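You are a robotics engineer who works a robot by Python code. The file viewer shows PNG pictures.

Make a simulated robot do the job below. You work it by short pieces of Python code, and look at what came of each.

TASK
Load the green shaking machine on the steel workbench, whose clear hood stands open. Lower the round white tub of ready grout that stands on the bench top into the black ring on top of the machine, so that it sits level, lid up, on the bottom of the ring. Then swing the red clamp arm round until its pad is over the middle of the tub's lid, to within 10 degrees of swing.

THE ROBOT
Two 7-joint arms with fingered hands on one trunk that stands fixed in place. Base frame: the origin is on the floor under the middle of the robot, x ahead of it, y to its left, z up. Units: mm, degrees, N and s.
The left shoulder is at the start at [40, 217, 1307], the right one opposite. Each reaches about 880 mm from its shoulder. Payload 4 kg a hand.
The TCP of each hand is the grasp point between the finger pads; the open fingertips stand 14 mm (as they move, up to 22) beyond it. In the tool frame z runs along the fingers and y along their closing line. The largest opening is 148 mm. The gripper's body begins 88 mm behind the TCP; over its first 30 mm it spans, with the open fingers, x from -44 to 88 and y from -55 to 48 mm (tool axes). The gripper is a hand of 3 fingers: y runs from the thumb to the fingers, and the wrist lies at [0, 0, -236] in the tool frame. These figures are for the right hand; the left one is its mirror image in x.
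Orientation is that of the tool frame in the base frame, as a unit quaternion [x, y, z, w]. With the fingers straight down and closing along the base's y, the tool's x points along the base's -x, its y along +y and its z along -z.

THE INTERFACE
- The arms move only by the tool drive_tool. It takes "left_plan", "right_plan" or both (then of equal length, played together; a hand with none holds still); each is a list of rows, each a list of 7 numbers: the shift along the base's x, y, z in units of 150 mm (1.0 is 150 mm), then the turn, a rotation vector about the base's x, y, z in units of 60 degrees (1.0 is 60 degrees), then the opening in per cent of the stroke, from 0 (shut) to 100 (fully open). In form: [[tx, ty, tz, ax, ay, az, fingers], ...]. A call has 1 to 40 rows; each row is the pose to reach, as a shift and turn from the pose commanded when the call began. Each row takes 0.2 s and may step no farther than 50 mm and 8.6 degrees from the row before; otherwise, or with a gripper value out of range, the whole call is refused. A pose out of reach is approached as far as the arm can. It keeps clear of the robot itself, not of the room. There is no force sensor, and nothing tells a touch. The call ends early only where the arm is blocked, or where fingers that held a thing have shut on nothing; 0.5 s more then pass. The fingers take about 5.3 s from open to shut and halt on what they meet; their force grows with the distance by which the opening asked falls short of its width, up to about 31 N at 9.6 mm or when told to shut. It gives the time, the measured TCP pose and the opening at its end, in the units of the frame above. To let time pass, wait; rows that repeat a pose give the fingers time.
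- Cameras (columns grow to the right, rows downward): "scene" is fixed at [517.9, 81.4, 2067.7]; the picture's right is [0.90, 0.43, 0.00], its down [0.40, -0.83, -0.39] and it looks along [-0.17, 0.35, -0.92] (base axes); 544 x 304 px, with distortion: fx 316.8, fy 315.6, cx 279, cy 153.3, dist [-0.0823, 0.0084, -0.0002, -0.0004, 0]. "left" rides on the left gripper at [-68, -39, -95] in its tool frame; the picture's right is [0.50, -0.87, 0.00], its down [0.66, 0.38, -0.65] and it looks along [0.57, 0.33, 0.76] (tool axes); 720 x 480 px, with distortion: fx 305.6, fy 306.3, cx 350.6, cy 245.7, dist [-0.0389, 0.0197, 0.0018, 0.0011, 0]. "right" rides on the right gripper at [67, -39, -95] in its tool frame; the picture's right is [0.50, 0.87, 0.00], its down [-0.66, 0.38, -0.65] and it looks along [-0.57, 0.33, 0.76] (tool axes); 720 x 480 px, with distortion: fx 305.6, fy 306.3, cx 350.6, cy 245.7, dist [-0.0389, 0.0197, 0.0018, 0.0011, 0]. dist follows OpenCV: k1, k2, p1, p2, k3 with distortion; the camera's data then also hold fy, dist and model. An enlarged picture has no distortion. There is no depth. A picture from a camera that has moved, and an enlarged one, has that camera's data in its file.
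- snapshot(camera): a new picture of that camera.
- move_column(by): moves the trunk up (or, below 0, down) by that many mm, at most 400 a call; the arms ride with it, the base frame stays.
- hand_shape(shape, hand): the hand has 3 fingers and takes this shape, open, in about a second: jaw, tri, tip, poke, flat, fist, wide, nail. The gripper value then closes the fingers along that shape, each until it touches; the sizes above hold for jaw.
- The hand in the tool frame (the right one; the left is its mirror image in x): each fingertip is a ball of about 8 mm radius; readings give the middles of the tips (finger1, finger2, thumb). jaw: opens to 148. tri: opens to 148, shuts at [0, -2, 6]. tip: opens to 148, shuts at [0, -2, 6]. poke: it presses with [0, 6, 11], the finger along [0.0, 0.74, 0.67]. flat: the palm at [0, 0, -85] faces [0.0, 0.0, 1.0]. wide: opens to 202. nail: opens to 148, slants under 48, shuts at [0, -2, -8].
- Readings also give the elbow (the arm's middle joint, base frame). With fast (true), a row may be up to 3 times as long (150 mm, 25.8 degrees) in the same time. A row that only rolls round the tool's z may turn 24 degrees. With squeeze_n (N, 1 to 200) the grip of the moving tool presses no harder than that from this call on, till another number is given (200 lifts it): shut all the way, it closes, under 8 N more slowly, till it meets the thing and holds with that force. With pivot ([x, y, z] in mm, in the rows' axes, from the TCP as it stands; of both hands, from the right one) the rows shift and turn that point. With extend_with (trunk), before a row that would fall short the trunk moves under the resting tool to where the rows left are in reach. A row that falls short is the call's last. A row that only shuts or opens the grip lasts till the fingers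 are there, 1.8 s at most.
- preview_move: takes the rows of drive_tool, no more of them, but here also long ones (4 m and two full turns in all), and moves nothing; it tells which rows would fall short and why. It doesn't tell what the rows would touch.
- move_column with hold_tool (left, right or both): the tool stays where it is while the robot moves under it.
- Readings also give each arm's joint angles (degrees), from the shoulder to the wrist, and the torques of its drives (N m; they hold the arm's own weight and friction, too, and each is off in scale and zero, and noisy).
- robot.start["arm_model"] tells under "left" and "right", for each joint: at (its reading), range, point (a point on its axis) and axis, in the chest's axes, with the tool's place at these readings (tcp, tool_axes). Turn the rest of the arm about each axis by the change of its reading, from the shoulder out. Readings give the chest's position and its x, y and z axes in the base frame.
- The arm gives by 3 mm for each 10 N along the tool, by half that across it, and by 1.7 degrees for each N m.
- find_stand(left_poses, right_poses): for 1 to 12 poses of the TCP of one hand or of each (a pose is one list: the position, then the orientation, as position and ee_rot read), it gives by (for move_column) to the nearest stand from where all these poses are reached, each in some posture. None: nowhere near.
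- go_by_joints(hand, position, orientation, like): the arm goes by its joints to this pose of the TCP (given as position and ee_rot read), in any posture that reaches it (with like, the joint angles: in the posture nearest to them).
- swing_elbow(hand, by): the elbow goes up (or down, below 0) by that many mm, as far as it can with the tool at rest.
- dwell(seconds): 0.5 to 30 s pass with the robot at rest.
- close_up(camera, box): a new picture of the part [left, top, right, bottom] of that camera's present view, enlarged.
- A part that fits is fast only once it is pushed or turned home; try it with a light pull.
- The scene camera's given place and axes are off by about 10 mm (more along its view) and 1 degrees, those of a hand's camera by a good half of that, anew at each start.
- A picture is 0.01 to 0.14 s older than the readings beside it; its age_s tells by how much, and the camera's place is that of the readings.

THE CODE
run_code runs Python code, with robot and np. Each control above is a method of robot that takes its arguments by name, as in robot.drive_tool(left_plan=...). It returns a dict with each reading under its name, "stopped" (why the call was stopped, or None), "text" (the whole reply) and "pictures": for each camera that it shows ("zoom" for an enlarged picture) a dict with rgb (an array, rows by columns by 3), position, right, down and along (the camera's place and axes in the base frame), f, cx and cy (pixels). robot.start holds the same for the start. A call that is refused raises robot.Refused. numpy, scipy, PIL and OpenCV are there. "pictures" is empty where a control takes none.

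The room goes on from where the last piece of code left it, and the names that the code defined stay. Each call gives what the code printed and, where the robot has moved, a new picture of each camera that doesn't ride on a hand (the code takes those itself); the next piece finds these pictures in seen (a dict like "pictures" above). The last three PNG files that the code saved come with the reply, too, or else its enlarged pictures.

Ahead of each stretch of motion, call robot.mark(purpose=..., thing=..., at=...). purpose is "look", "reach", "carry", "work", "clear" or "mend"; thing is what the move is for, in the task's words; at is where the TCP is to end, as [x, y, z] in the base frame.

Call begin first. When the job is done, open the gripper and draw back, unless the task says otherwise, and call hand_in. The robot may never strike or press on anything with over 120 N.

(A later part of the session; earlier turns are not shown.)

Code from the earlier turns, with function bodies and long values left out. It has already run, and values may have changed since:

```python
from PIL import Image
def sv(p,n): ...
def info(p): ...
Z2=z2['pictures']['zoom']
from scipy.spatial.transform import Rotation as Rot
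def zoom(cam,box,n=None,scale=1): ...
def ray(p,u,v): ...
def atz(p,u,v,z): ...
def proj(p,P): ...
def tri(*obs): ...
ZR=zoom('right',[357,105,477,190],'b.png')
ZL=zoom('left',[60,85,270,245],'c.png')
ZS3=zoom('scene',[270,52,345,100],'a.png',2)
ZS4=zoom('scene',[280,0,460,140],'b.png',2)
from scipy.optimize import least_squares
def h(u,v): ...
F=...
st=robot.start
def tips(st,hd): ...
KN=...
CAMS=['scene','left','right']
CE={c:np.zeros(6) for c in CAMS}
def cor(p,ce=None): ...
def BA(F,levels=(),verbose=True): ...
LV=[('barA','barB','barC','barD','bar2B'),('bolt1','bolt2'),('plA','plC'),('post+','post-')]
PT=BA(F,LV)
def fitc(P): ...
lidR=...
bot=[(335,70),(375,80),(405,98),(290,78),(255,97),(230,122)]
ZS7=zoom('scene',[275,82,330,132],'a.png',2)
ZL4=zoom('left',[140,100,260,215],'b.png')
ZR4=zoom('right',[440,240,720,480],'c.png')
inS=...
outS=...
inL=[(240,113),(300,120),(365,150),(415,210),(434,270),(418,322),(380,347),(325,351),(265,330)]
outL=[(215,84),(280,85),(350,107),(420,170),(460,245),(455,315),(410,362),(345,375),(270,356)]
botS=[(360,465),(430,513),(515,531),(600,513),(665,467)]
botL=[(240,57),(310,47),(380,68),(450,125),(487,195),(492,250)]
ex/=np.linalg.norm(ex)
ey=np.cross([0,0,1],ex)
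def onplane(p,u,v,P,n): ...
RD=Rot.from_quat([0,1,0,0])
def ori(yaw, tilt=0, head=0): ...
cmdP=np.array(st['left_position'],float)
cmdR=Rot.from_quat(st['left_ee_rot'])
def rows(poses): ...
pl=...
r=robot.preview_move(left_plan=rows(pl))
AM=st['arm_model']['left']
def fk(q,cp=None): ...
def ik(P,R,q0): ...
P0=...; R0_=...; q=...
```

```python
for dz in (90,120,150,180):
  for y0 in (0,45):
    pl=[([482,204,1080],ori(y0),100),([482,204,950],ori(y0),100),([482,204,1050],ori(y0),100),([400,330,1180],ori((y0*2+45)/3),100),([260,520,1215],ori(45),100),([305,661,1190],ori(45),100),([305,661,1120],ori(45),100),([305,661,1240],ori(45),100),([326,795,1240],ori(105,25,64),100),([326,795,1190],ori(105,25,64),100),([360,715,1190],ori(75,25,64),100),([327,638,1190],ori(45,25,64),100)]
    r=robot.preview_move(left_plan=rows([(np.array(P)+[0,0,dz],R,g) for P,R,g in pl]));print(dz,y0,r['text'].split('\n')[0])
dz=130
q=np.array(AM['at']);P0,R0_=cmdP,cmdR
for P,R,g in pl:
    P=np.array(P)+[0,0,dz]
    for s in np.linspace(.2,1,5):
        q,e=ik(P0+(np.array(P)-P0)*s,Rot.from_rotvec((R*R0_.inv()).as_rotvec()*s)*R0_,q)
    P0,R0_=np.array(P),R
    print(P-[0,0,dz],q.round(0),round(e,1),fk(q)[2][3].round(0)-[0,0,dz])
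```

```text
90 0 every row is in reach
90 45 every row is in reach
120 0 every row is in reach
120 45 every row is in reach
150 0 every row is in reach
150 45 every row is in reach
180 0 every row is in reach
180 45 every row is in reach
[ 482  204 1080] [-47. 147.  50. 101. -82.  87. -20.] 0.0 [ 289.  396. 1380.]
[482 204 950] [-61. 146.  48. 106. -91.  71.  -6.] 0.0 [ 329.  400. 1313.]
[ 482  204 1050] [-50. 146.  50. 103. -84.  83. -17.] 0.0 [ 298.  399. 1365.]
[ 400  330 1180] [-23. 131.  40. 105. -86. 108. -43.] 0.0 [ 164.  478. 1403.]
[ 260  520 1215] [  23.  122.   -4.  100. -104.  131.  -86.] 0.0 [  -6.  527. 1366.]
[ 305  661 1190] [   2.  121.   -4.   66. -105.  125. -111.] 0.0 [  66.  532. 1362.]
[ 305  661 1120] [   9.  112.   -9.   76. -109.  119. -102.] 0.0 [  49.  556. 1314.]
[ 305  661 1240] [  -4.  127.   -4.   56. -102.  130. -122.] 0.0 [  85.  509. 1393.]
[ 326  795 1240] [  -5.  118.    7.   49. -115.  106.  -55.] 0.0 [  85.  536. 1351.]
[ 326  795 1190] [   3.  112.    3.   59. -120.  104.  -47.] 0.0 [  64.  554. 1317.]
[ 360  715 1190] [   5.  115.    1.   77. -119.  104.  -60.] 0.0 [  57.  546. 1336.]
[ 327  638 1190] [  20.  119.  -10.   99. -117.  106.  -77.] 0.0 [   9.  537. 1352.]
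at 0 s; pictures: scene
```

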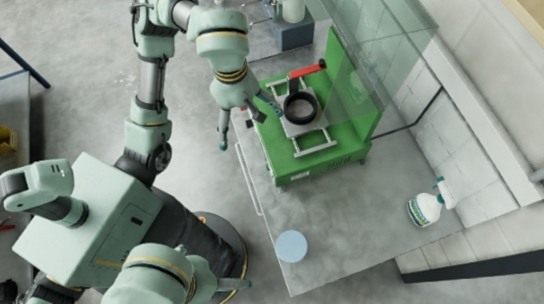

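```python
from scipy.interpolate import PchipInterpolator, CubicSpline
cmdG=100.
def path(wps,step=40,astep=7,nmin=3):
    Ps=np.array([cmdP]+[w[0] for w in wps],float)
    Vs=np.array([np.zeros(3)]+[np.degrees((w[1]*cmdR.inv()).as_rotvec()) for w in wps])
    Gs=np.array([cmdG]+[w[2] for w in wps],float)
    d=np.maximum(np.maximum(np.linalg.norm(np.diff(Ps,axis=0),axis=1)/step,np.linalg.norm(np.diff(Vs,axis=0),axis=1)/astep),1e-3)
    t=np.r_[0,np.cumsum(d)];f=PchipInterpolator(t,np.c_[Ps,Vs,Gs])
    tt=np.linspace(0,t[-1],600);Y=f(tt)
    s=np.r_[0,np.cumsum(np.maximum(np.maximum(np.linalg.norm(np.diff(Y[:,:3],axis=0),axis=1)/step,np.linalg.norm(np.diff(Y[:,3:6],axis=0),axis=1)/astep),1e-9))]
    n=nmin
    while True:
        k=np.arange(n);v=np.minimum(1,np.minimum(k+1,n-k)/3.)
        if v.sum()>=s[-1]:break
        n+=1
    Y=f(np.interp(np.cumsum(v)/v.sum()*s[-1],s,tt))
    return [(y[:3],Rot.from_rotvec(np.radians(y[3:6]))*cmdR,float(np.clip(y[6],0,100))) for y in Y]
def show(r):
    print({k:r[k] for k in r if k in('stopped','time_s','chest position') or k.startswith('left')})
def drive(ps,**kw):
    global cmdP,cmdR,cmdG,last
    last=robot.drive_tool(left_plan=rows(ps),**kw)
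    cmdP,cmdR,cmdG=np.array(ps[-1][0],float),ps[-1][1],ps[-1][2]
    show(last)
    if last['stopped']: print(last['text'])
    return last
def snap(cam,n=None):
    p=robot.snapshot(camera=cam)['pictures'][cam];p['cam']=cam
    if n: sv(p,n)
    return p
def zm(cam,box,n=None,scale=1):
    p=zoom(cam,[int(round(b)) for b in box],n,scale);p['cam']=cam;return p
robot.mark(purpose='reach',thing='round white tub of ready grout',at=[482,204,958])
r=robot.move_column(by=-120);show(r)
cmdP=np.array(r['left_position'],float);cmdR=Rot.from_quat(r['left_ee_rot'])
ps=path([([455,224,1170],ori(38),100),([482,204,1060],ori(45),100)])
pv=robot.preview_move(left_plan=rows(ps));print(len(ps),pv['text'])
if pv['text'].startswith('every'):
    drive(ps);L1=snap('left','l1.png')
```

```text
{'stopped': None, 'time_s': 2.2, 'left_position': [281.9, 354.0, 1350.5], 'left_ee_rot': [0.0, 1.0, -0.001, -0.001], 'left_grip_width': 148.0, 'left_shape': 'jaw', 'left_fingertips': [[-70.4, 41.8, 6.2], [70.4, 40.6, 5.6], [-0.8, -82.0, 6.2]], 'left_joint angles': [5.7, 139.8, 26.6, 94.2, -87.4, 139.3, -119.3], 'left_joint torques': [3.71, 8.28, 4.56, -4.03, 0.08, -0.11, 0.11], 'left_elbow': [38.2, 441.4, 1474.7], 'chest position': [3.4, 1.7, 1184.4]}
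13 every row is in reach
left fingertips at the last pose, as now bent (base frame): [[502.0, 283.0, 1054.0], [402.0, 182.0, 1053.0], [539.0, 146.0, 1053.0]]
{'stopped': None, 'time_s': 6.2, 'left_position': [482.1, 203.1, 1059.3], 'left_ee_rot': [-0.382, 0.924, 0.001, 0.002], 'left_grip_width': 148.0, 'left_shape': 'jaw', 'left_fingertips': [[-70.4, 41.8, 6.2], [70.4, 40.6, 5.6], [-0.8, -82.0, 6.2]], 'left_joint angles': [-52.3, 144.8, 55.0, 103.6, -88.6, 87.9, -15.8], 'left_joint torques': [15.42, 3.26, 6.7, -3.11, 0.05, -0.02, 0.07], 'left_elbow': [297.0, 408.1, 1362.2], "left joints allow a turn about the tool's z of": [150.0, -180.0], 'chest position': [4.8, 1.4, 1183.6]}
at 6 s; pictures: scene, l1.png
```

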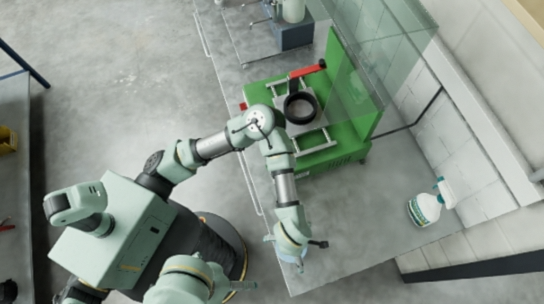

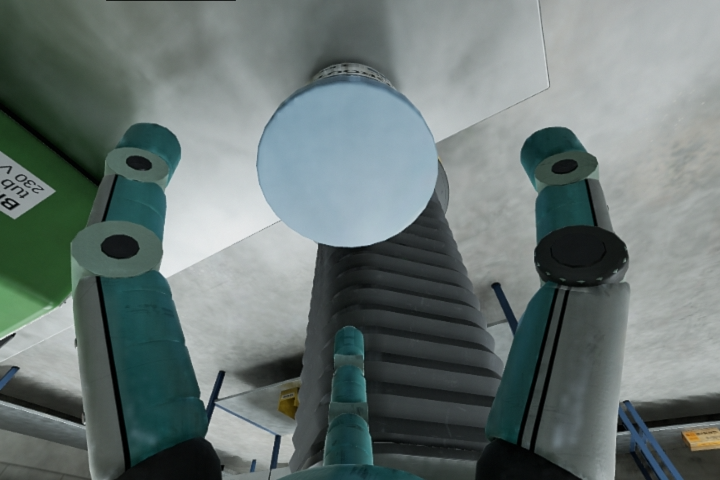

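```python
st1=last
ZL5=zm('left',[230,50,470,260],'a.png')
R1=snap('right','b.png')
ZL6=zm('left',[500,40,600,130],'c.png')
info(ZL5)
```

```text
{'position': array([ 555.7,  223. , 1154.7]), 'right': array([ 0.2564, -0.9666, -0.004 ]), 'down': array([-0.7332, -0.1972,  0.6508]), 'along': array([-0.6299, -0.164 , -0.7592]), 'f': 689.6, 'cx': 362.0, 'cy': 449.9, 'age_s': 0.033, 'cam': 'left'} (482, 720, 3)
at 6 s; pictures: a.png, b.png, c.png
```

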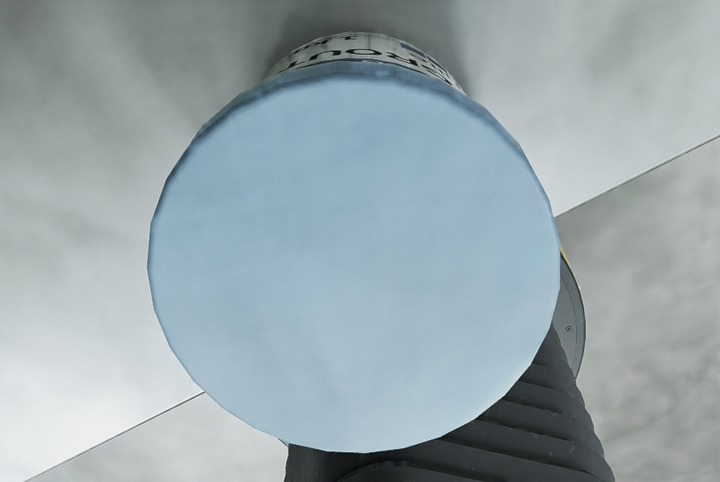

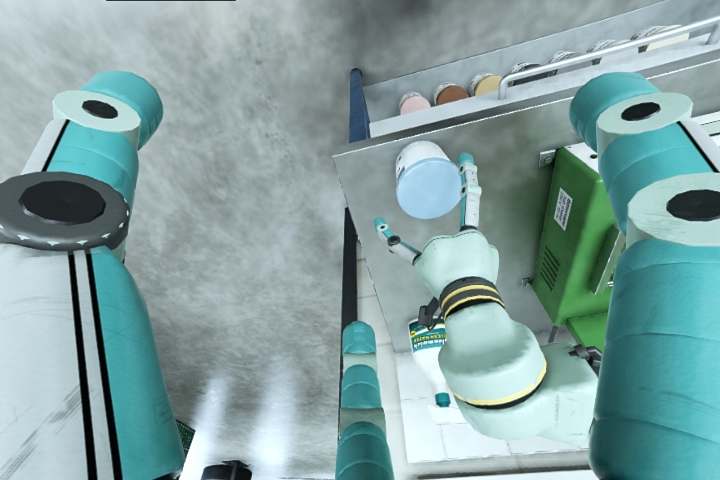

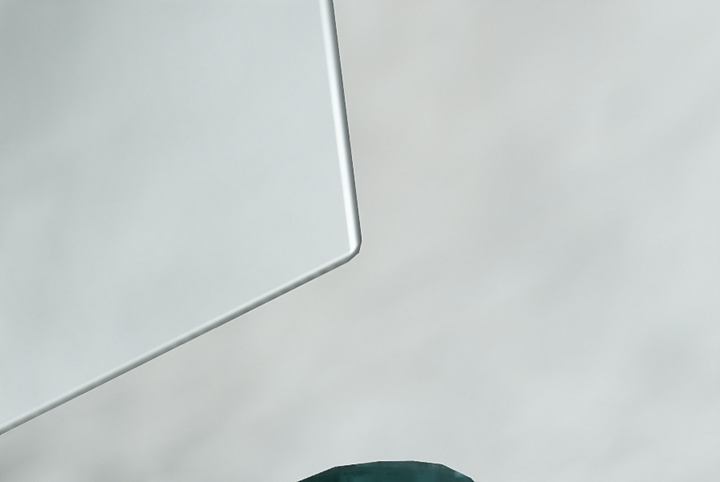

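```python
lidL=[(148,265),(160,330),(200,388),(270,436),(355,453),(440,438),(510,389),(550,325),(560,255),(545,195),(165,195),(255,100),(350,78),(445,96)]
lidS=[(255,70),(305,92),(327,146),(308,197),(255,222),(182,146),(203,93)]
for z in (970,975,980,985,990):
    print(z,fitc([atz(cor(ZL5),*q,z) for q in lidL]),fitc([atz(cor(ZR),*q,z) for q in lidR]),fitc([atz(cor(Z2),*q,z) for q in lidS]))
def cobs(p,pts,z):
    c=fitc([atz(cor(p),*q,z) for q in pts])[0];return (p,*proj(cor(p),[*c,z])[0])
F['lid']=[cobs(Z2,lidS,980),cobs(ZR,lidR,980),cobs(ZL5,lidL,980)]
F['corner'].append((ZL6,355,251))
F['ring']=[cobs(ZS7,[h(*q) for q in inS],1084),cobs(ZL4,inL,1084)]
PT=BA(F,LV)
ZR5=zm('right',[320,125,580,300],'a.png')
ZS8=zm('scene',[245,55,345,140],'b.png',2)
print(proj(cor(ZR5),tips(st1,'left')))
```

```text
970 (array([460.9, 200.6]), np.float64(60.6), 0.31) (array([486.3, 209.5]), np.float64(55.3), 0.48) (array([480.8, 205.6]), np.float64(53.6), 0.37)
975 (array([463.4, 201.2]), np.float64(59.0), 0.3) (array([484.9, 207.4]), np.float64(54.8), 0.48) (array([481., 205.]), np.float64(53.4), 0.37)
980 (array([466. , 201.8]), np.float64(57.4), 0.3) (array([483.4, 205.3]), np.float64(54.3), 0.48) (array([481.2, 204.4]), np.float64(53.1), 0.37)
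985 (array([468.6, 202.4]), np.float64(55.7), 0.29) (array([482. , 203.2]), np.float64(53.8), 0.47) (array([481.3, 203.8]), np.float64(52.9), 0.37)
990 (array([471.2, 203. ]), np.float64(54.1), 0.28) (array([480.5, 201. ]), np.float64(53.3), 0.47) (array([481.5, 203.2]), np.float64(52.6), 0.37)
scene [-0.03  4.37 -4.86  0.75 -1.25  0.41] [4.39 4.51 4.85 0.34 0.34 0.29]
left [ 2.94 -0.39 -7.59  0.21  0.12 -0.19] [2.54 2.7  4.81 0.32 0.33 0.29]
right [-1.95  1.56  4.27 -0.26 -0.39  0.  ] [3.33 3.54 4.17 0.35 0.32 0.33]
bolt1 [354.  390.8 913. ] [3.6 4.2 8.5] [[1.0, -0.5], [0.3, -1.1], [-0.1, -0.5]]
bolt2 [594.9 628.3 912.9] [3.6 5.9 8.5] [[-0.1, 0.6], [0.4, 0.3]]
barA [ 366.4  479.  1045.6] [3.2 4.  7. ] [[0.1, -0.3], [-0.7, 0.9], [0.5, 0.5]]
barB [ 355.9  489.6 1045.7] [3.3 4.1 7. ] [[0.7, -0.2], [0.2, -0.5], [-0.0, -0.2]]
barC [ 478.   589.5 1045.6] [3.2 4.7 7. ] [[-0.7, 0.6], [-0.3, 0.4], [-0.2, 0.3]]
barD [ 468.4  600.1 1045.7] [3.2 4.8 7. ] [[-0.0, -0.0], [0.1, -0.1], [-0.0, -0.1]]
plA [ 311.8  532.  1056.4] [3.5 4.6 7.7] [[0.1, 0.5], [-0.1, 0.2]]
plC [ 423.   643.5 1056.3] [3.4 5.6 7.7] [[-0.7, -1.7], [-0.0, -0.4], [-0.1, -0.1]]
post+ [ 229.3  705.4 1161.5] [4.8 8.5 9.9] [[1.3, -0.8], [0.5, -0.1]]
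post- [ 240.7  691.8 1161.5] [4.6 8.4 9.9] [[0.0, 2.3], [-0.3, 0.7]]
knob [ 329.7  759.6 1232. ] [3.7 7.4 7.8] [[-0.7, -0.7], [-0.1, -0.3]]
hoodtip [ 421.9  495.  1283.1] [2.5 4.2 8.3] [[-0.0, 0.3], [-0.1, 0.1]]
bar2B [ 132.5  714.7 1045.7] [5.2 6.6 7. ] [[0.2, 0.6], [-0.0, 0.3]]
lid [ 478.2  201.8 1000.6] [2.8 2.5 4.9] [[-0.4, -0.2], [0.2, 0.2], [0.1, -0.1]]
corner [545.9  57.5 899.2] [3.1 3.4 5.4] [[-0.3, 0.1], [-0.1, 0.2], [-0.0, -0.0]]
ring [ 304.9  652.2 1096.7] [ 3.9  8.3 11.6] [[-0.3, -0.7], [0.1, -0.3]]
[[399.72249723 327.48885186]
 [390.2456695  109.50799367]
 [166.37953782 278.24575575]]
at 6 s; pictures: a.png, b.png
```

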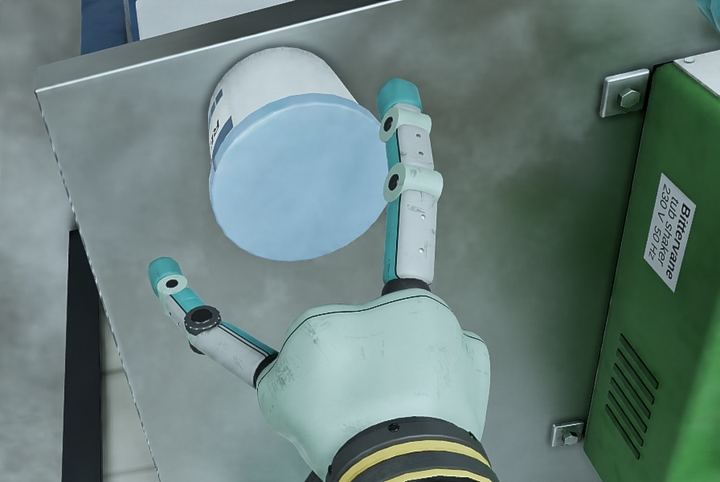

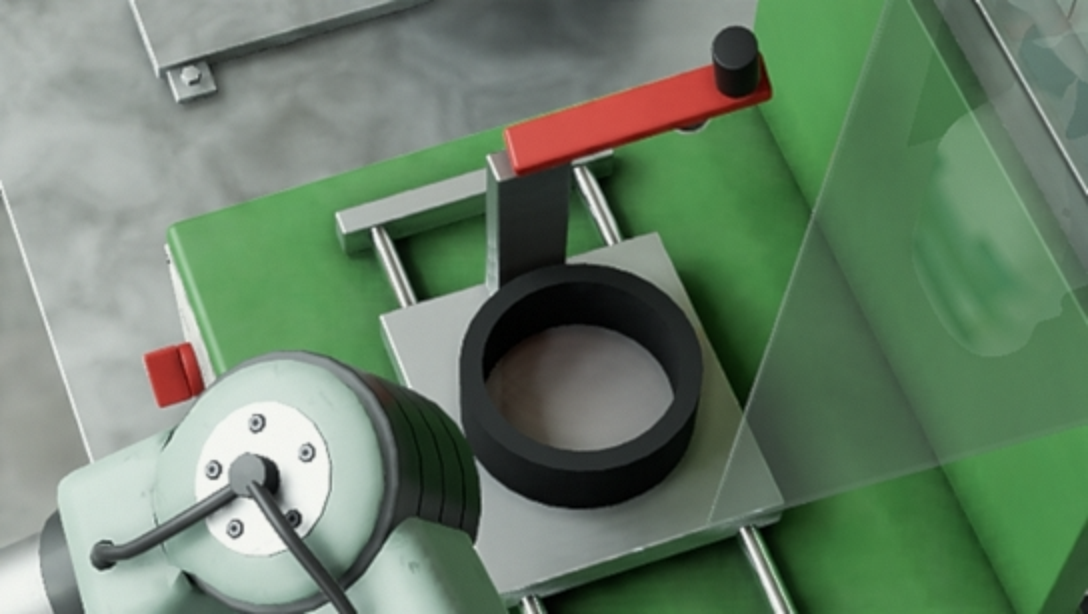

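```python
def BA2(F,CI,levels=(),verbose=True,extra=None):
    names=list(F);cn=list(CI)
    X0=np.array([PT[k] if k in PT else tri(*[(cor(p),u,v) for p,u,v in F[k]])[0] for k in names])
    C0=np.array([CI[k]['x'] for k in cn],float);n1=18+3*len(names)
    pics={}
    for k in names:
        for p,_,_ in F[k]: pics[id(p)]=p
    for k in cn:
        for p,_ in CI[k]['obs']: pics[id(p)]=p
    for p,*_ in KN: pics[id(p)]=p
    key=lambda p:(p['cam'],*np.round(p['position'],1))
    poses=sorted({key(p) for p in pics.values() if p['cam']!='scene'});n2=n1+4*len(cn)
    def res(x,parts=False):
        ce={c:x[6*i:6*i+6] for i,c in enumerate(CAMS)};X=dict(zip(names,x[18:n1].reshape(-1,3)));X.update(zip(cn,x[n1:n2].reshape(-1,4)));r=[];out={}
        pe=dict(zip(poses,x[n2:].reshape(-1,6)))
        C={i:cor(p,{p['cam']:ce[p['cam']]+pe.get(key(p),0)}) for i,p in pics.items()}
        for e in pe.values(): r+=list(e/np.array([.6,.6,.6,.1,.1,.1]))
        for k in names:
            out[k]=[]
            for p,u,v in F[k]:
                e=proj(C[id(p)],X[k])[0]-[u,v];out[k].append(e.round(1).tolist());r+=list(e/np.hypot(1.0,p['f']*0.0005))
        for k in cn:
            out[k]=[];c=X[k]
            for p,pts in CI[k]['obs']:
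                q=C[id(p)];pts=np.array(pts,float)
                d=q['along']+np.outer((pts[:,0]-q['cx'])/q['f'],q['right'])+np.outer((pts[:,1]-q['cy'])/q['f'],q['down'])
                W=q['position']+d*((c[2]-q['position'][2])/d[:,2])[:,None]
                e=np.linalg.norm(W[:,:2]-c[:2],axis=1)-c[3];out[k].append((round(float(e.mean()),2),round(float(e.std()),2)))
                r+=list(e/np.hypot(.7,2*np.linalg.norm(q['position']-c[:3])/q['f']))
        out['KN']=[]
        for p,u,v,P in KN:
            e=(proj(C[id(p)],P)[0]-[u,v])/p['f']*np.linalg.norm(P-p['position']);r+=list(e/3);out['KN'].append(e.round(1).tolist())
        for c in CAMS:
            s=np.array([7,7,14,1,1,1])*(1 if c=='scene' else .55);r+=list(ce[c]/s)
        for g in levels:
            zz=np.array([X[k][2] for k in g]);r+=list((zz-zz.mean())/0.5)
        if extra: r+=list(extra(X))
        return (out,X) if parts else np.array(r)
    x0=np.r_[np.concatenate([CE[c] for c in CAMS]),X0.ravel(),C0.ravel(),np.zeros(6*len(poses))]
    s=least_squares(res,x0,loss='soft_l1',x_scale='jac',max_nfev=30)
    for i,c in enumerate(CAMS): CE[c]=s.x[6*i:6*i+6]
    sd=np.sqrt(np.diag(np.linalg.inv(s.jac.T@s.jac)));o,X=res(s.x,True)
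    for k in cn: CI[k]['x']=X[k]
    if verbose:
        for i,c in enumerate(CAMS): print(c,CE[c].round(2),sd[6*i:6*i+6].round(2))
        for i,k in enumerate(names): print(k,X[k].round(1),sd[18+3*i:21+3*i].round(1),o[k])
        for i,k in enumerate(cn): print(k,X[k].round(1),sd[n1+4*i:n1+4*i+4].round(1),o[k])
        print(o['KN'])
    return X
np.set_printoptions(suppress=True)
F.pop('lid');F.pop('ring');F.pop('knob')
F['corner'].append((ZR5,36,91));F['bolt1'].append((ZR5,629,100));F['bolt2'].append((ZR5,571,440))
lidR5=[(212,190),(222,222),(250,250),(292,261),(335,251),(365,232),(355,111),(315,102),(270,113),(230,143)]
CI={'lid':{'x':[478,202,1000,52],'obs':[(Z2,lidS),(ZR,lidR),(ZL5,lidL),(ZR5,lidR5)]},
'ringin':{'x':[305,652,1097,50],'obs':[(ZS7,[h(*q) for q in inS]),(ZL4,inL)]},
'ringout':{'x':[305,652,1097,61],'obs':[(ZS7,[h(*q) for q in outS]),(ZL4,outL)]},
'foot':{'x':[478,202,903,44],'obs':[(ZR,bot),(ZR5,[(280,46),(310,53),(326,63),(250,54),(228,72)]),(ZL5,[(360,32),(320,38),(400,39),(295,51),(430,56)])]}}
KN+=[(ZR5,398,100,tips(st1,'left')[1]),(ZR5,164,272,tips(st1,'left')[2])]
def extra(X): return np.r_[(X['foot'][:2]-X['lid'][:2])/.3,(X['ringin'][:3]-X['ringout'][:3])/.3,(X['foot'][2]-X['corner'][2]-2)/2,(X['bolt1'][2]-X['corner'][2]-9)/3]
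PT=BA2(F,CI,LV,extra=extra)
# lid skirt height
for z in (984,988,992): print(z,[round(np.linalg.norm(atz(cor(p),u,v,z)[:2]-PT['lid'][:2]),1) for p,u,v in [(ZR,375,132),(ZR,330,139),(ZR5,313,93),(ZL5,355,60)]])
```

```text
scene [ 0.4   5.5  -7.28  0.87 -1.24  0.36] [3.79 3.71 4.07 0.25 0.26 0.26]
left [  2.14   0.15 -10.37   0.09   0.17  -0.26] [1.97 2.38 2.73 0.24 0.3  0.26]
right [-3.3   4.48  5.62 -0.15 -0.22 -0.02] [2.79 2.85 3.4  0.25 0.28 0.29]
bolt1 [354.6 392.  914.1] [2.  2.9 4.4] [[1.2, -0.4], [0.1, -1.1], [-0.5, -0.5], [0.1, -0.6]]
bolt2 [594.9 630.4 914. ] [2.8 4.  4.5] [[-0.4, 0.4], [0.6, 0.6], [-0.2, 0.0]]
barA [ 367.   480.1 1046.9] [2.  2.8 4.1] [[0.4, -0.2], [-0.6, 0.8], [0.5, 0.5]]
barB [ 356.4  490.7 1046.9] [2.1 2.9 4.1] [[0.9, -0.1], [0.3, -0.7], [-0.0, -0.2]]
barC [ 478.6  591.  1046.8] [2.4 3.3 4.2] [[-0.5, 0.7], [-0.4, 0.7], [-0.1, 0.4]]
barD [ 469.   601.7 1046.9] [2.4 3.4 4.2] [[0.2, 0.1], [0.1, 0.1], [0.1, -0.0]]
plA [ 312.1  533.3 1057.4] [2.3 3.2 4.8] [[0.3, 0.6], [-0.0, 0.2]]
plC [ 423.5  645.3 1057.3] [2.6 4.  4.7] [[-0.4, -1.6], [0.1, -0.4], [-0.1, -0.0]]
post+ [ 229.5  705.6 1164.5] [3.4 6.  6.6] [[1.1, -0.5], [0.7, -0.1]]
post- [ 240.9  692.4 1164.4] [3.4 6.  6.6] [[0.0, 2.1], [-0.3, 1.0]]
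hoodtip [ 422.5  494.8 1286.6] [1.9 3.  5.2] [[-0.0, 0.1], [-0.0, 0.1]]
bar2B [ 131.8  716.5 1046.9] [3.5 4.6 4.2] [[0.0, 0.4], [-0.1, 0.3]]
corner [546.8  58.5 902.3] [2.  2.2 3.6] [[-0.1, 0.1], [-0.5, 0.6], [0.0, 0.1], [0.3, -0.0]]
lid [ 478.8  202.5 1002.6   52.2] [1.7 1.8 3.1 0.3] [(-0.22, 0.44), (0.26, 0.49), (-0.11, 0.26), (-0.09, 0.97)]
ringin [ 305.2  653.3 1098.6   50. ] [2.7 4.8 6.5 0.6] [(-0.22, 0.4), (0.22, 0.44)]
ringout [ 305.3  653.3 1098.6   61.4] [2.7 4.8 6.5 0.7] [(-0.21, 0.54), (0.23, 0.59)]
foot [478.9 202.5 904.2  43.7] [1.7 1.9 3.9 0.6] [(-0.12, 0.21), (0.01, 0.48), (0.12, 0.16)]
[[-0.5, -1.1], [2.4, -0.7], [-0.4, 1.0], [-0.5, 4.5], [-3.1, 2.2], [1.8, 1.2]]
984 [np.float64(49.7), np.float64(49.4), np.float64(49.4), np.float64(51.4)]
988 [np.float64(51.2), np.float64(51.0), np.float64(51.2), np.float64(52.1)]
992 [np.float64(52.6), np.float64(52.7), np.float64(53.0), np.float64(52.9)]
at 6 s; pictures: none, as the robot has not moved
```

```python
robot.mark(purpose='reach',thing='round white tub of ready grout',at=[479,203,982])
ps=path([([479,203.2,1025],ori(45),96),([478.8,203.2,982.5],ori(45),88)],step=30)
ps+=[(ps[-1][0],ps[-1][1],0)]
pv=robot.preview_move(left_plan=rows(ps));print(len(ps),pv['text'])
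if pv['text'].startswith('every'):
    drive(ps,squeeze_n=30);L2=snap('left','l2.png');ZR6=zm('right',[350,120,520,260],'b.png')
```

```text
6 every row is in reach
left fingertips at the last pose, as now bent (base frame): [[499.0, 282.0, 976.0], [398.0, 181.0, 976.0], [536.0, 145.0, 976.0]]
{'stopped': None, 'time_s': 10.2, 'left_position': [478.3, 201.6, 982.5], 'left_ee_rot': [-0.383, 0.924, 0.005, -0.001], 'left_grip_width': 89.4, 'left_shape': 'jaw', 'left_fingertips': [[-48.7, 28.2, 6.0], [44.1, 26.2, 6.8], [-0.1, -51.6, 5.3]], 'left_joint angles': [-60.7, 144.4, 53.3, 107.3, -94.2, 79.2, -7.3], 'left_joint torques': [15.73, 1.75, 7.29, -2.28, 0.18, -0.1, 0.0], 'left_elbow': [321.2, 410.1, 1321.4], "left joints allow a turn about the tool's z of": [160.0, -180.0], 'chest position': [4.5, 1.1, 1183.9]}
at 10 s; pictures: scene, l2.png, b.png
```

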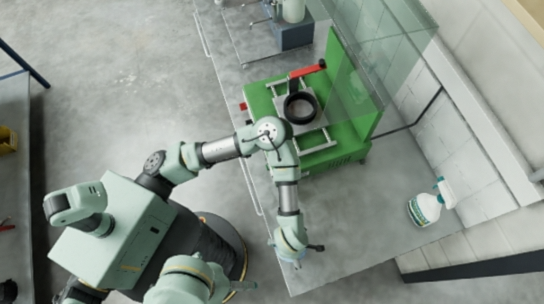

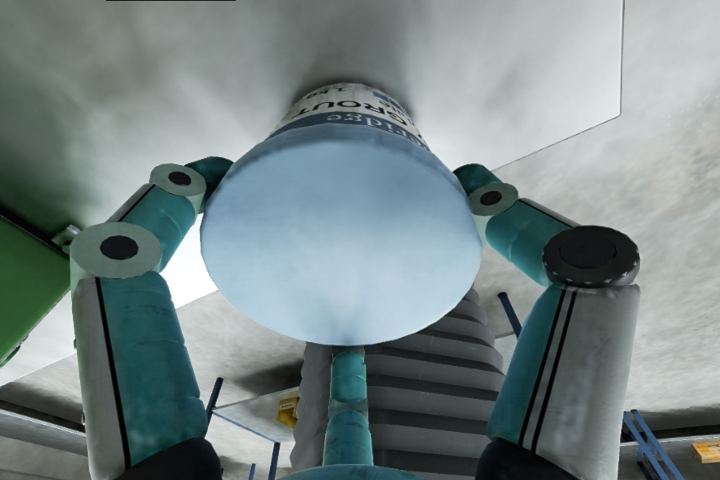

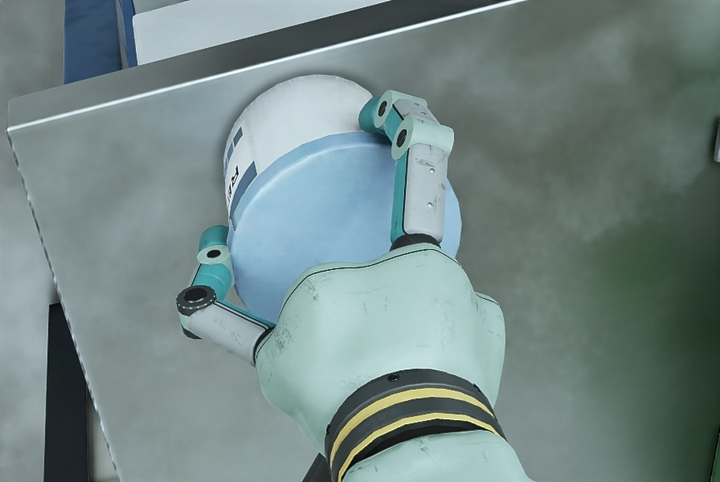

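```python
st2=last
ZL7=zm('left',[180,70,510,360],'a.png');ZL8=zm('left',[30,200,110,270],'b.png');ZL9=zm('left',[570,80,660,150],'c.png');info(ZL7)
print(fitc(np.array(st2['left_fingertips'])),fitc(tips(st2,'left')))
```

```text
{'position': array([ 554.6,  220.7, 1076. ]), 'right': array([ 0.2585, -0.966 , -0.01  ]), 'down': array([-0.7277, -0.2016,  0.6556]), 'along': array([-0.6353, -0.1622, -0.7551]), 'f': 499.9, 'cx': 370.0, 'cy': 293.4, 'age_s': 0.042, 'cam': 'left'} (482, 720, 3)
(array([-2.9,  1.4]), np.float64(53.1), 0.0) (array([479.3, 204.7]), np.float64(53.1), 0.0)
at 10 s; pictures: a.png, b.png, c.png
```

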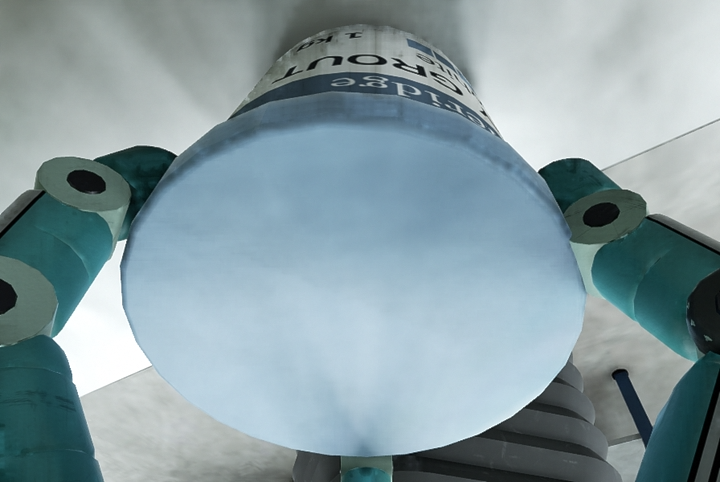

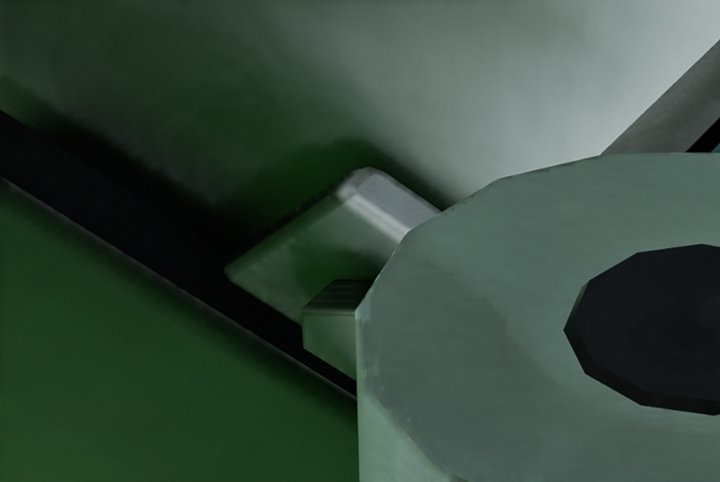

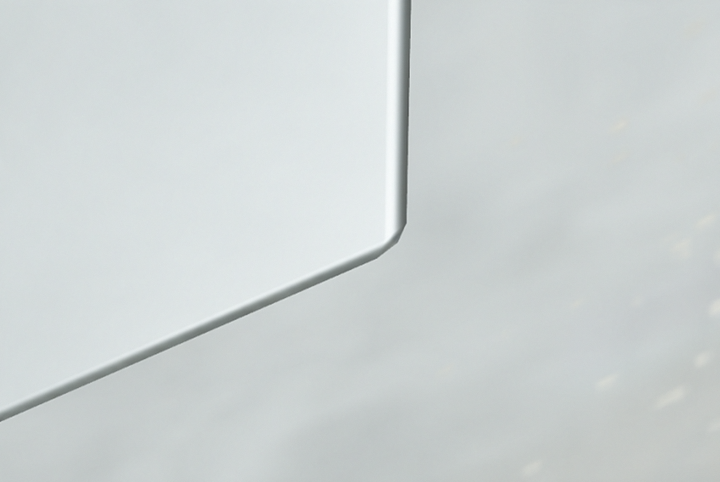

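```python
lidL7=[(121,266),(124,305),(139,345),(170,384),(216,419),(280,444),(356,456),(432,449),(500,424),(546,392),(574,352),(585,310),(580,270)]
footL7=[(360,24),(385,26),(410,32),(335,29),(310,37)]
for z in (998,1002,1006): print(z,fitc([atz(cor(ZL7),*q,z) for q in lidL7]))
print([round(np.linalg.norm(atz(cor(ZL7),u,v,904)[:2]-PT['lid'][:2]),1) for u,v in footL7])
F['corner'].append((ZL9,393,243))
PT=BA2(F,CI,LV,extra=extra)
for z in (998,1002,1006): print(z,fitc([atz(cor(ZL7),*q,z) for q in lidL7]))
C=PT['ringin'][:3].copy();C[2]=0
def M(a,b,z): return C+a*ex+b*ey+[0,0,z]
def toM(P): P=np.array(P)-C;return np.array([P@ex,P@ey,P[...,2]]).T.round(1)
print(toM(cmdP),toM(PT['hoodtip']))
ps=path([(cmdP+[0,0,50],ori(45),0),(M(-192,-380,1130),ori(45),0),(M(-180,-200,1205),ori(45),0),(M(-110,-50,1225),ori(45),0)],step=36)
pv=robot.preview_move(left_plan=rows(ps));print(len(ps),pv['text'])
q=np.array(st2['left_joint angles'])
for P,R,g in ps:
    q,e=ik(P+[0,0,122],R,q);print(toM(P),q.round(0),toM(fk(q)[2][3]-[0,0,122]))
```

```text
998 (array([475.5, 201.2]), np.float64(54.6), 0.6)
1002 (array([479.5, 202.1]), np.float64(52.1), 0.57)
1006 (array([483.5, 203. ]), np.float64(49.5), 0.54)
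[np.float64(44.5), np.float64(44.6), np.float64(45.1), np.float64(43.9), np.float64(44.0)]
scene [ 0.26  4.9  -6.93  0.83 -1.23  0.35] [3.79 3.63 4.05 0.24 0.26 0.26]
left [ 2.02  0.31 -9.91  0.15  0.18 -0.24] [1.96 2.38 2.69 0.23 0.3  0.26]
right [-3.26  4.43  5.84 -0.15 -0.24 -0.05] [2.78 2.85 3.39 0.25 0.28 0.29]
bolt1 [354.8 391.7 913.8] [2.  2.9 4.4] [[1.2, -0.4], [0.1, -1.1], [-0.5, -0.5], [0.1, -0.6]]
bolt2 [595.1 630.1 913.7] [2.9 3.9 4.4] [[-0.4, 0.4], [0.5, 0.7], [-0.2, 0.0]]
barA [ 367.1  479.9 1046.5] [2.  2.8 4.1] [[0.4, -0.2], [-0.6, 0.8], [0.5, 0.5]]
barB [ 356.5  490.6 1046.5] [2.1 2.9 4.1] [[0.9, -0.1], [0.3, -0.7], [-0.0, -0.2]]
barC [ 478.8  590.9 1046.5] [2.4 3.3 4.1] [[-0.5, 0.7], [-0.4, 0.7], [-0.1, 0.4]]
barD [ 469.1  601.5 1046.5] [2.4 3.3 4.1] [[0.2, 0.1], [0.1, 0.1], [0.1, 0.0]]
plA [ 312.2  533.2 1057. ] [2.3 3.2 4.7] [[0.2, 0.6], [-0.0, 0.2]]
plC [ 423.6  645.1 1056.9] [2.6 3.9 4.7] [[-0.5, -1.6], [0.1, -0.3], [-0.1, -0.0]]
post+ [ 229.6  705.4 1164. ] [3.4 6.  6.5] [[1.1, -0.5], [0.7, -0.1]]
post- [ 241.   692.2 1163.9] [3.3 6.  6.5] [[0.0, 2.1], [-0.3, 1.0]]
hoodtip [ 422.5  495.  1286.2] [1.9 3.  5.1] [[-0.0, 0.1], [-0.0, 0.0]]
bar2B [ 132.1  716.1 1046.5] [3.4 4.6 4.1] [[0.1, 0.4], [-0.1, 0.3]]
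corner [547.1  58.4 902.2] [2.  2.2 3.4] [[-0.1, 0.1], [-0.6, 0.7], [0.1, -0.0], [0.3, 0.0], [-0.1, 0.1]]
lid [ 479.   202.3 1002.5   52.1] [1.6 1.8 3.  0.3] [(-0.19, 0.44), (0.28, 0.49), (-0.13, 0.27), (-0.07, 0.96)]
ringin [ 305.3  653.2 1098.    50. ] [2.7 4.7 6.4 0.6] [(-0.22, 0.4), (0.21, 0.44)]
ringout [ 305.4  653.3 1098.    61.4] [2.7 4.7 6.4 0.6] [(-0.2, 0.54), (0.23, 0.58)]
foot [479.1 202.3 904.1  43.8] [1.7 1.9 3.8 0.6] [(-0.12, 0.23), (-0.01, 0.48), (0.13, 0.18)]
[[-0.5, -1.1], [2.3, -0.7], [-0.4, 1.2], [-0.6, 4.7], [-2.8, 2.2], [2.0, 1.2]]
998 (array([475.5, 201.3]), np.float64(54.4), 0.61)
1002 (array([479.5, 202.2]), np.float64(51.8), 0.58)
1006 (array([483.5, 203.1]), np.float64(49.3), 0.55)
[-193.1 -442.   982.5] [ -27.9 -194.9 1286.2]
17 every row is in reach
left fingertips at the last pose, as now bent (base frame): [[275.0, 595.0, 1219.0], [212.0, 527.0, 1218.0], [298.0, 503.0, 1219.0]]
[-193.1 -442.   994.4] [-60. 144.  54. 106. -93.  80.  -9.] [-160.8 -181.5 1325.7]
[-193.1 -442.  1018.1] [-57. 144.  54. 105. -91.  83. -12.] [-165.7 -177.1 1338.3]
[-193.  -438.3 1053.3] [-53. 144.  55. 104. -89.  87. -15.] [-173.4 -168.  1356.4]
[-192.9 -422.  1084.7] [-49. 142.  55. 105. -88.  91. -19.] [-180.  -147.7 1371.8]
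[-192.5 -399.3 1112.1] [-44. 139.  54. 106. -87.  95. -22.] [-186.4 -122.3 1383.5]
[-191.8 -372.7 1135.7] [-40. 136.  53. 108. -87.  99. -25.] [-193.1  -94.1 1391.2]
[-191.9 -342.6 1154.5] [-35. 133.  52. 110. -87. 103. -29.] [-200.2  -63.4 1394.5]
[-192.  -310.5 1170. ] [-29. 129.  50. 112. -88. 108. -32.] [-207.9  -31.9 1393.5]
[-191.2 -277.4 1183. ] [-24. 126.  47. 113. -90. 113. -37.] [-216.4   -0.8 1388.8]
[-188.6 -243.7 1194. ] [-17. 122.  43. 114. -93. 119. -43.] [-225.7   28.8 1380.8]
[-182.6 -209.8 1202.9] [-10. 119.  38. 113. -97. 125. -50.] [-235.6   56.  1370.8]
[-172.4 -176.4 1209.8] [  -2.  116.   32.  112. -101.  131.  -58.] [-246.5   79.4 1361.1]
[-159.8 -143.7 1215.8] [   6.  115.   23.  109. -106.  136.  -68.] [-259.5   98.8 1355.1]
[-145.2 -111.6 1220.7] [  14.  116.   14.  106. -109.  139.  -77.] [-274.   114.1 1353.8]
[-128.6  -80.3 1223.9] [  19.  117.    5.  101. -111.  139.  -85.] [-287.5  124.6 1355.7]
[-116.4  -60.  1224.9] [  22.  118.    1.   98. -112.  139.  -91.] [-294.5  129.  1357.5]
[-110.  -50. 1225.] [  22.  119.   -1.   96. -113.  139.  -93.] [-297.1  130.4 1358.4]
at 10 s; pictures: scene
```

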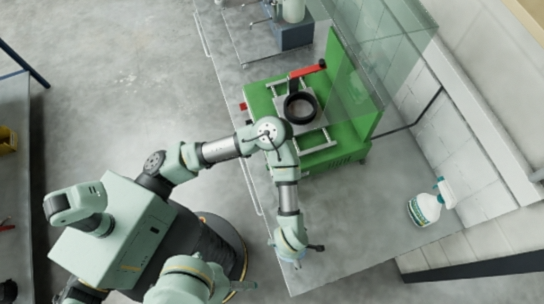

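```python
robot.mark(purpose='carry',thing='round white tub of ready grout',at=[305,652,1136])
ps=path([(cmdP+[0,0,45],ori(45),0)],step=30)
drive(ps);ZL10=zm('left',[180,70,510,360],'a.png');ZR7=zm('right',[350,120,520,260],'b.png')
```

```text
{'stopped': None, 'time_s': 11.7, 'left_position': [477.5, 203.5, 1026.7], 'left_ee_rot': [-0.383, 0.924, 0.001, -0.001], 'left_grip_width': 89.4, 'left_shape': 'jaw', 'left_fingertips': [[-48.7, 28.2, 6.0], [44.1, 26.2, 6.8], [-0.1, -51.6, 5.3]], 'left_joint angles': [-55.2, 144.3, 53.8, 106.2, -90.1, 83.3, -11.7], 'left_joint torques': [19.78, 2.24, 9.24, -3.54, -0.06, -0.07, 0.08], 'left_elbow': [306.8, 410.6, 1349.1], "left joints allow a turn about the tool's z of": [160.0, -180.0], 'chest position': [6.3, 1.6, 1185.5]}
at 12 s; pictures: scene, a.png, b.png
```

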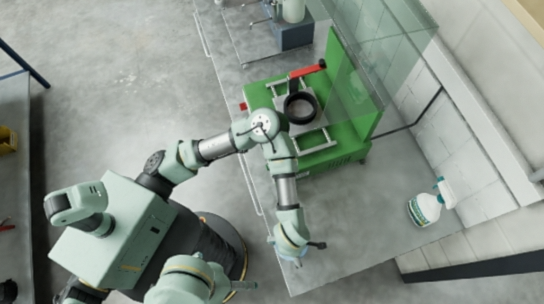

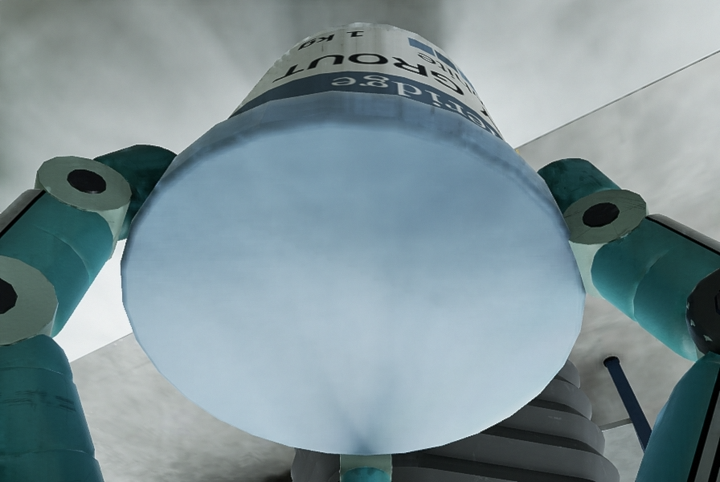

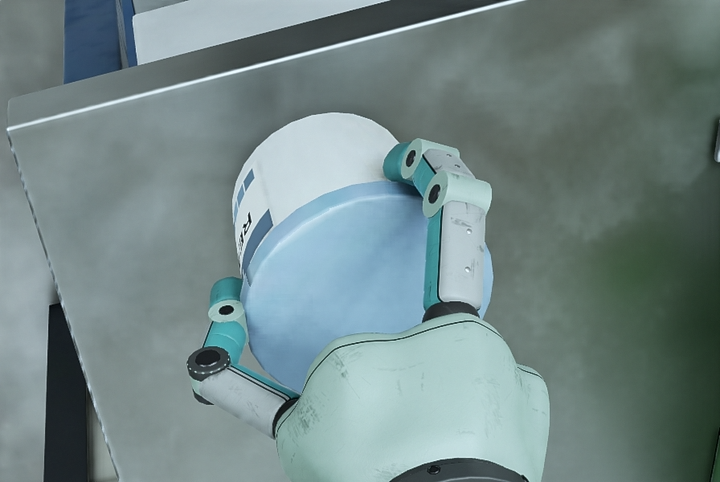

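```python
st3=last
ps=path([(M(-193,-420,1090),ori(45),0),(M(-190,-330,1160),ori(45),0),(M(-178,-190,1205),ori(45),0),(M(-115,-60,1218),ori(45),0),(M(-2,-3,1207),ori(45),0)],step=36)
pv=robot.preview_move(left_plan=rows(ps));print(len(ps),pv['text'])
if pv['text'].startswith('every'):
    drive(ps);st4=last;L3=snap('left','l3.png');ZL11=zm('left',[200,0,500,200],'a.png');ZS9=zm('scene',[245,45,355,145],'b.png',2)
```

```text
19 every row is in reach
left fingertips at the last pose, as now bent (base frame): [[319.0, 704.0, 1201.0], [255.0, 636.0, 1200.0], [342.0, 612.0, 1201.0]]
{'stopped': None, 'time_s': 16.9, 'left_position': [304.0, 648.9, 1205.7], 'left_ee_rot': [-0.382, 0.924, 0.0, -0.001], 'left_grip_width': 89.2, 'left_shape': 'jaw', 'left_fingertips': [[-48.5, 29.7, 5.7], [43.2, 26.4, 6.1], [0.4, -51.0, 5.8]], 'left_joint angles': [4.7, 117.9, 2.3, 69.8, -115.3, 133.8, -112.0], 'left_joint torques': [7.89, 21.74, 8.64, -3.17, 0.02, 0.01, 0.05], 'left_elbow': [54.3, 540.5, 1361.5], "left joints allow a turn about the tool's z of": [60.0, -300.0], 'chest position': [4.1, 4.5, 1184.6]}
at 17 s; pictures: scene, l3.png, a.png, b.png
```

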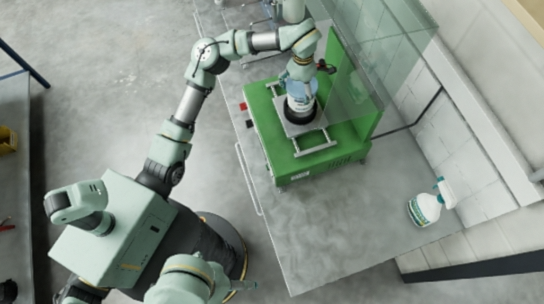

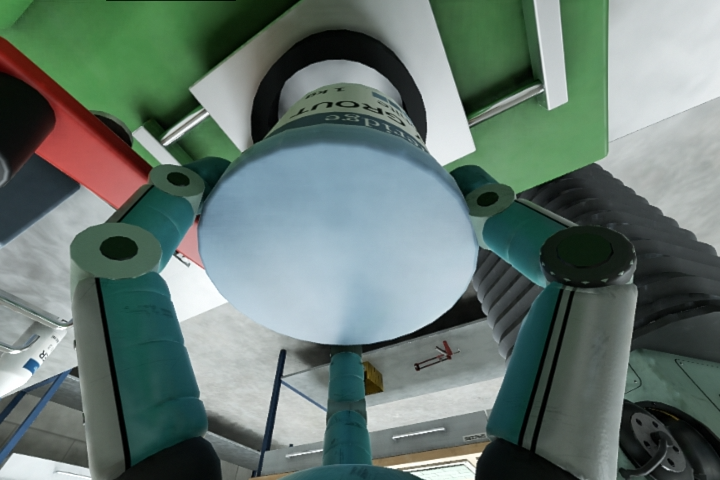

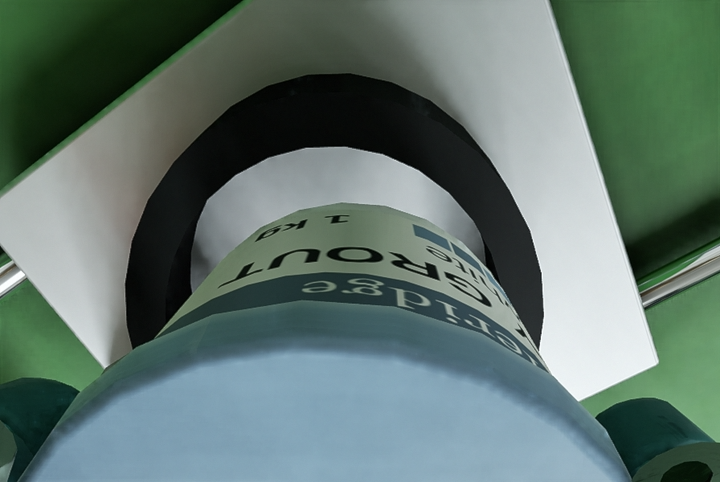

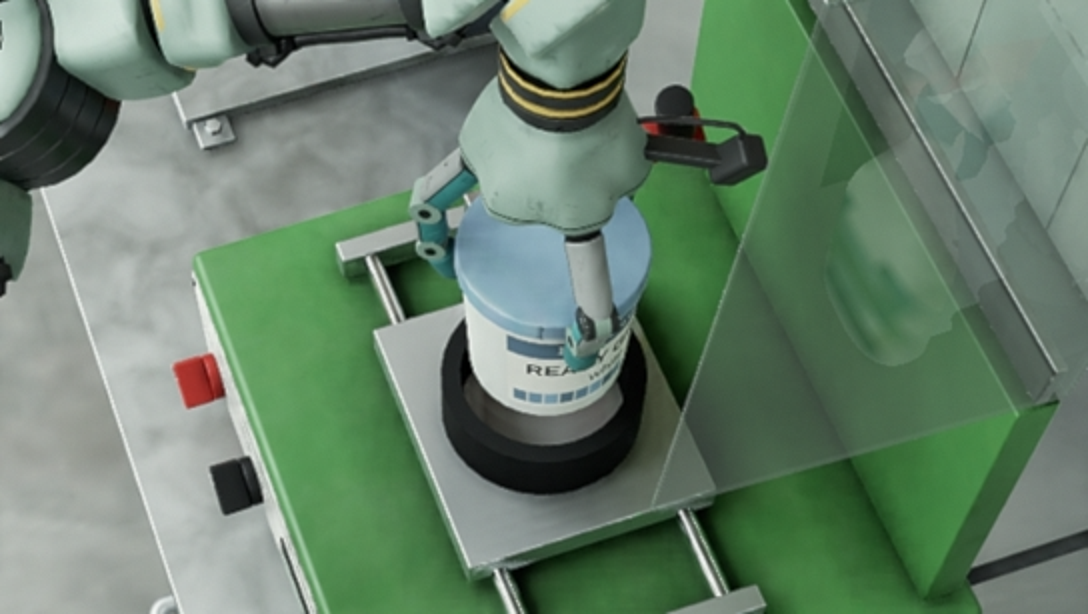

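```python
def bright(p,n,g=.5,scale=1):
    im=Image.fromarray((255*(np.asarray(p['rgb'])/255.)**g).astype('uint8'))
    im.resize((im.width*scale,im.height*scale),Image.BICUBIC).save(n)
ZL12=zm('left',[430,0,630,180],'a.png')
ZL13=zm('left',[0,20,230,280]);bright(ZL13,'b.png',.7)
ZL14=zm('left',[180,70,510,360],'c.png')
for k in ('barA','barB','plA'): print(k,proj(cor(ZL12),PT[k]))
print(proj(cor(ZL11),PT['plA']))
```

```text
barA [[464.11366554 262.1070308 ]]
barB [[411.00956295 287.8550306 ]]
plA [[224.34946318 399.66650318]]
[[667.49217677 360.43410716]]
at 17 s; pictures: a.png, b.png, c.png
```

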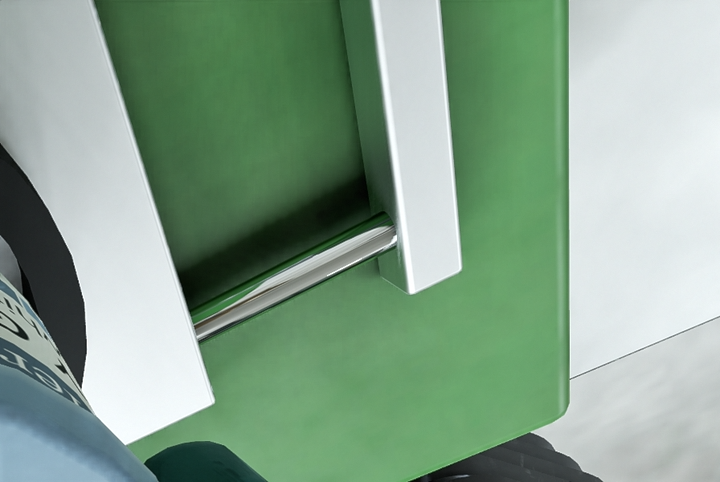

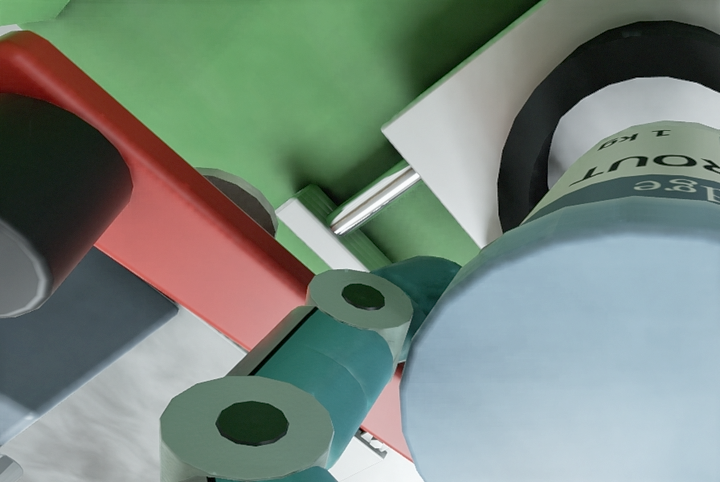

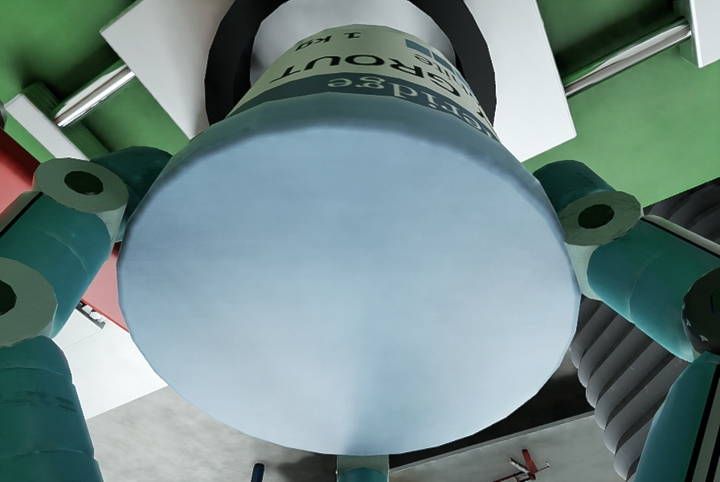

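```python
ZS10=zm('scene',[275,75,330,130],'a.png',2);bright(ZL11,'b.png',.5,2)
```

```text
at 17 s; pictures: a.png, b.png
```

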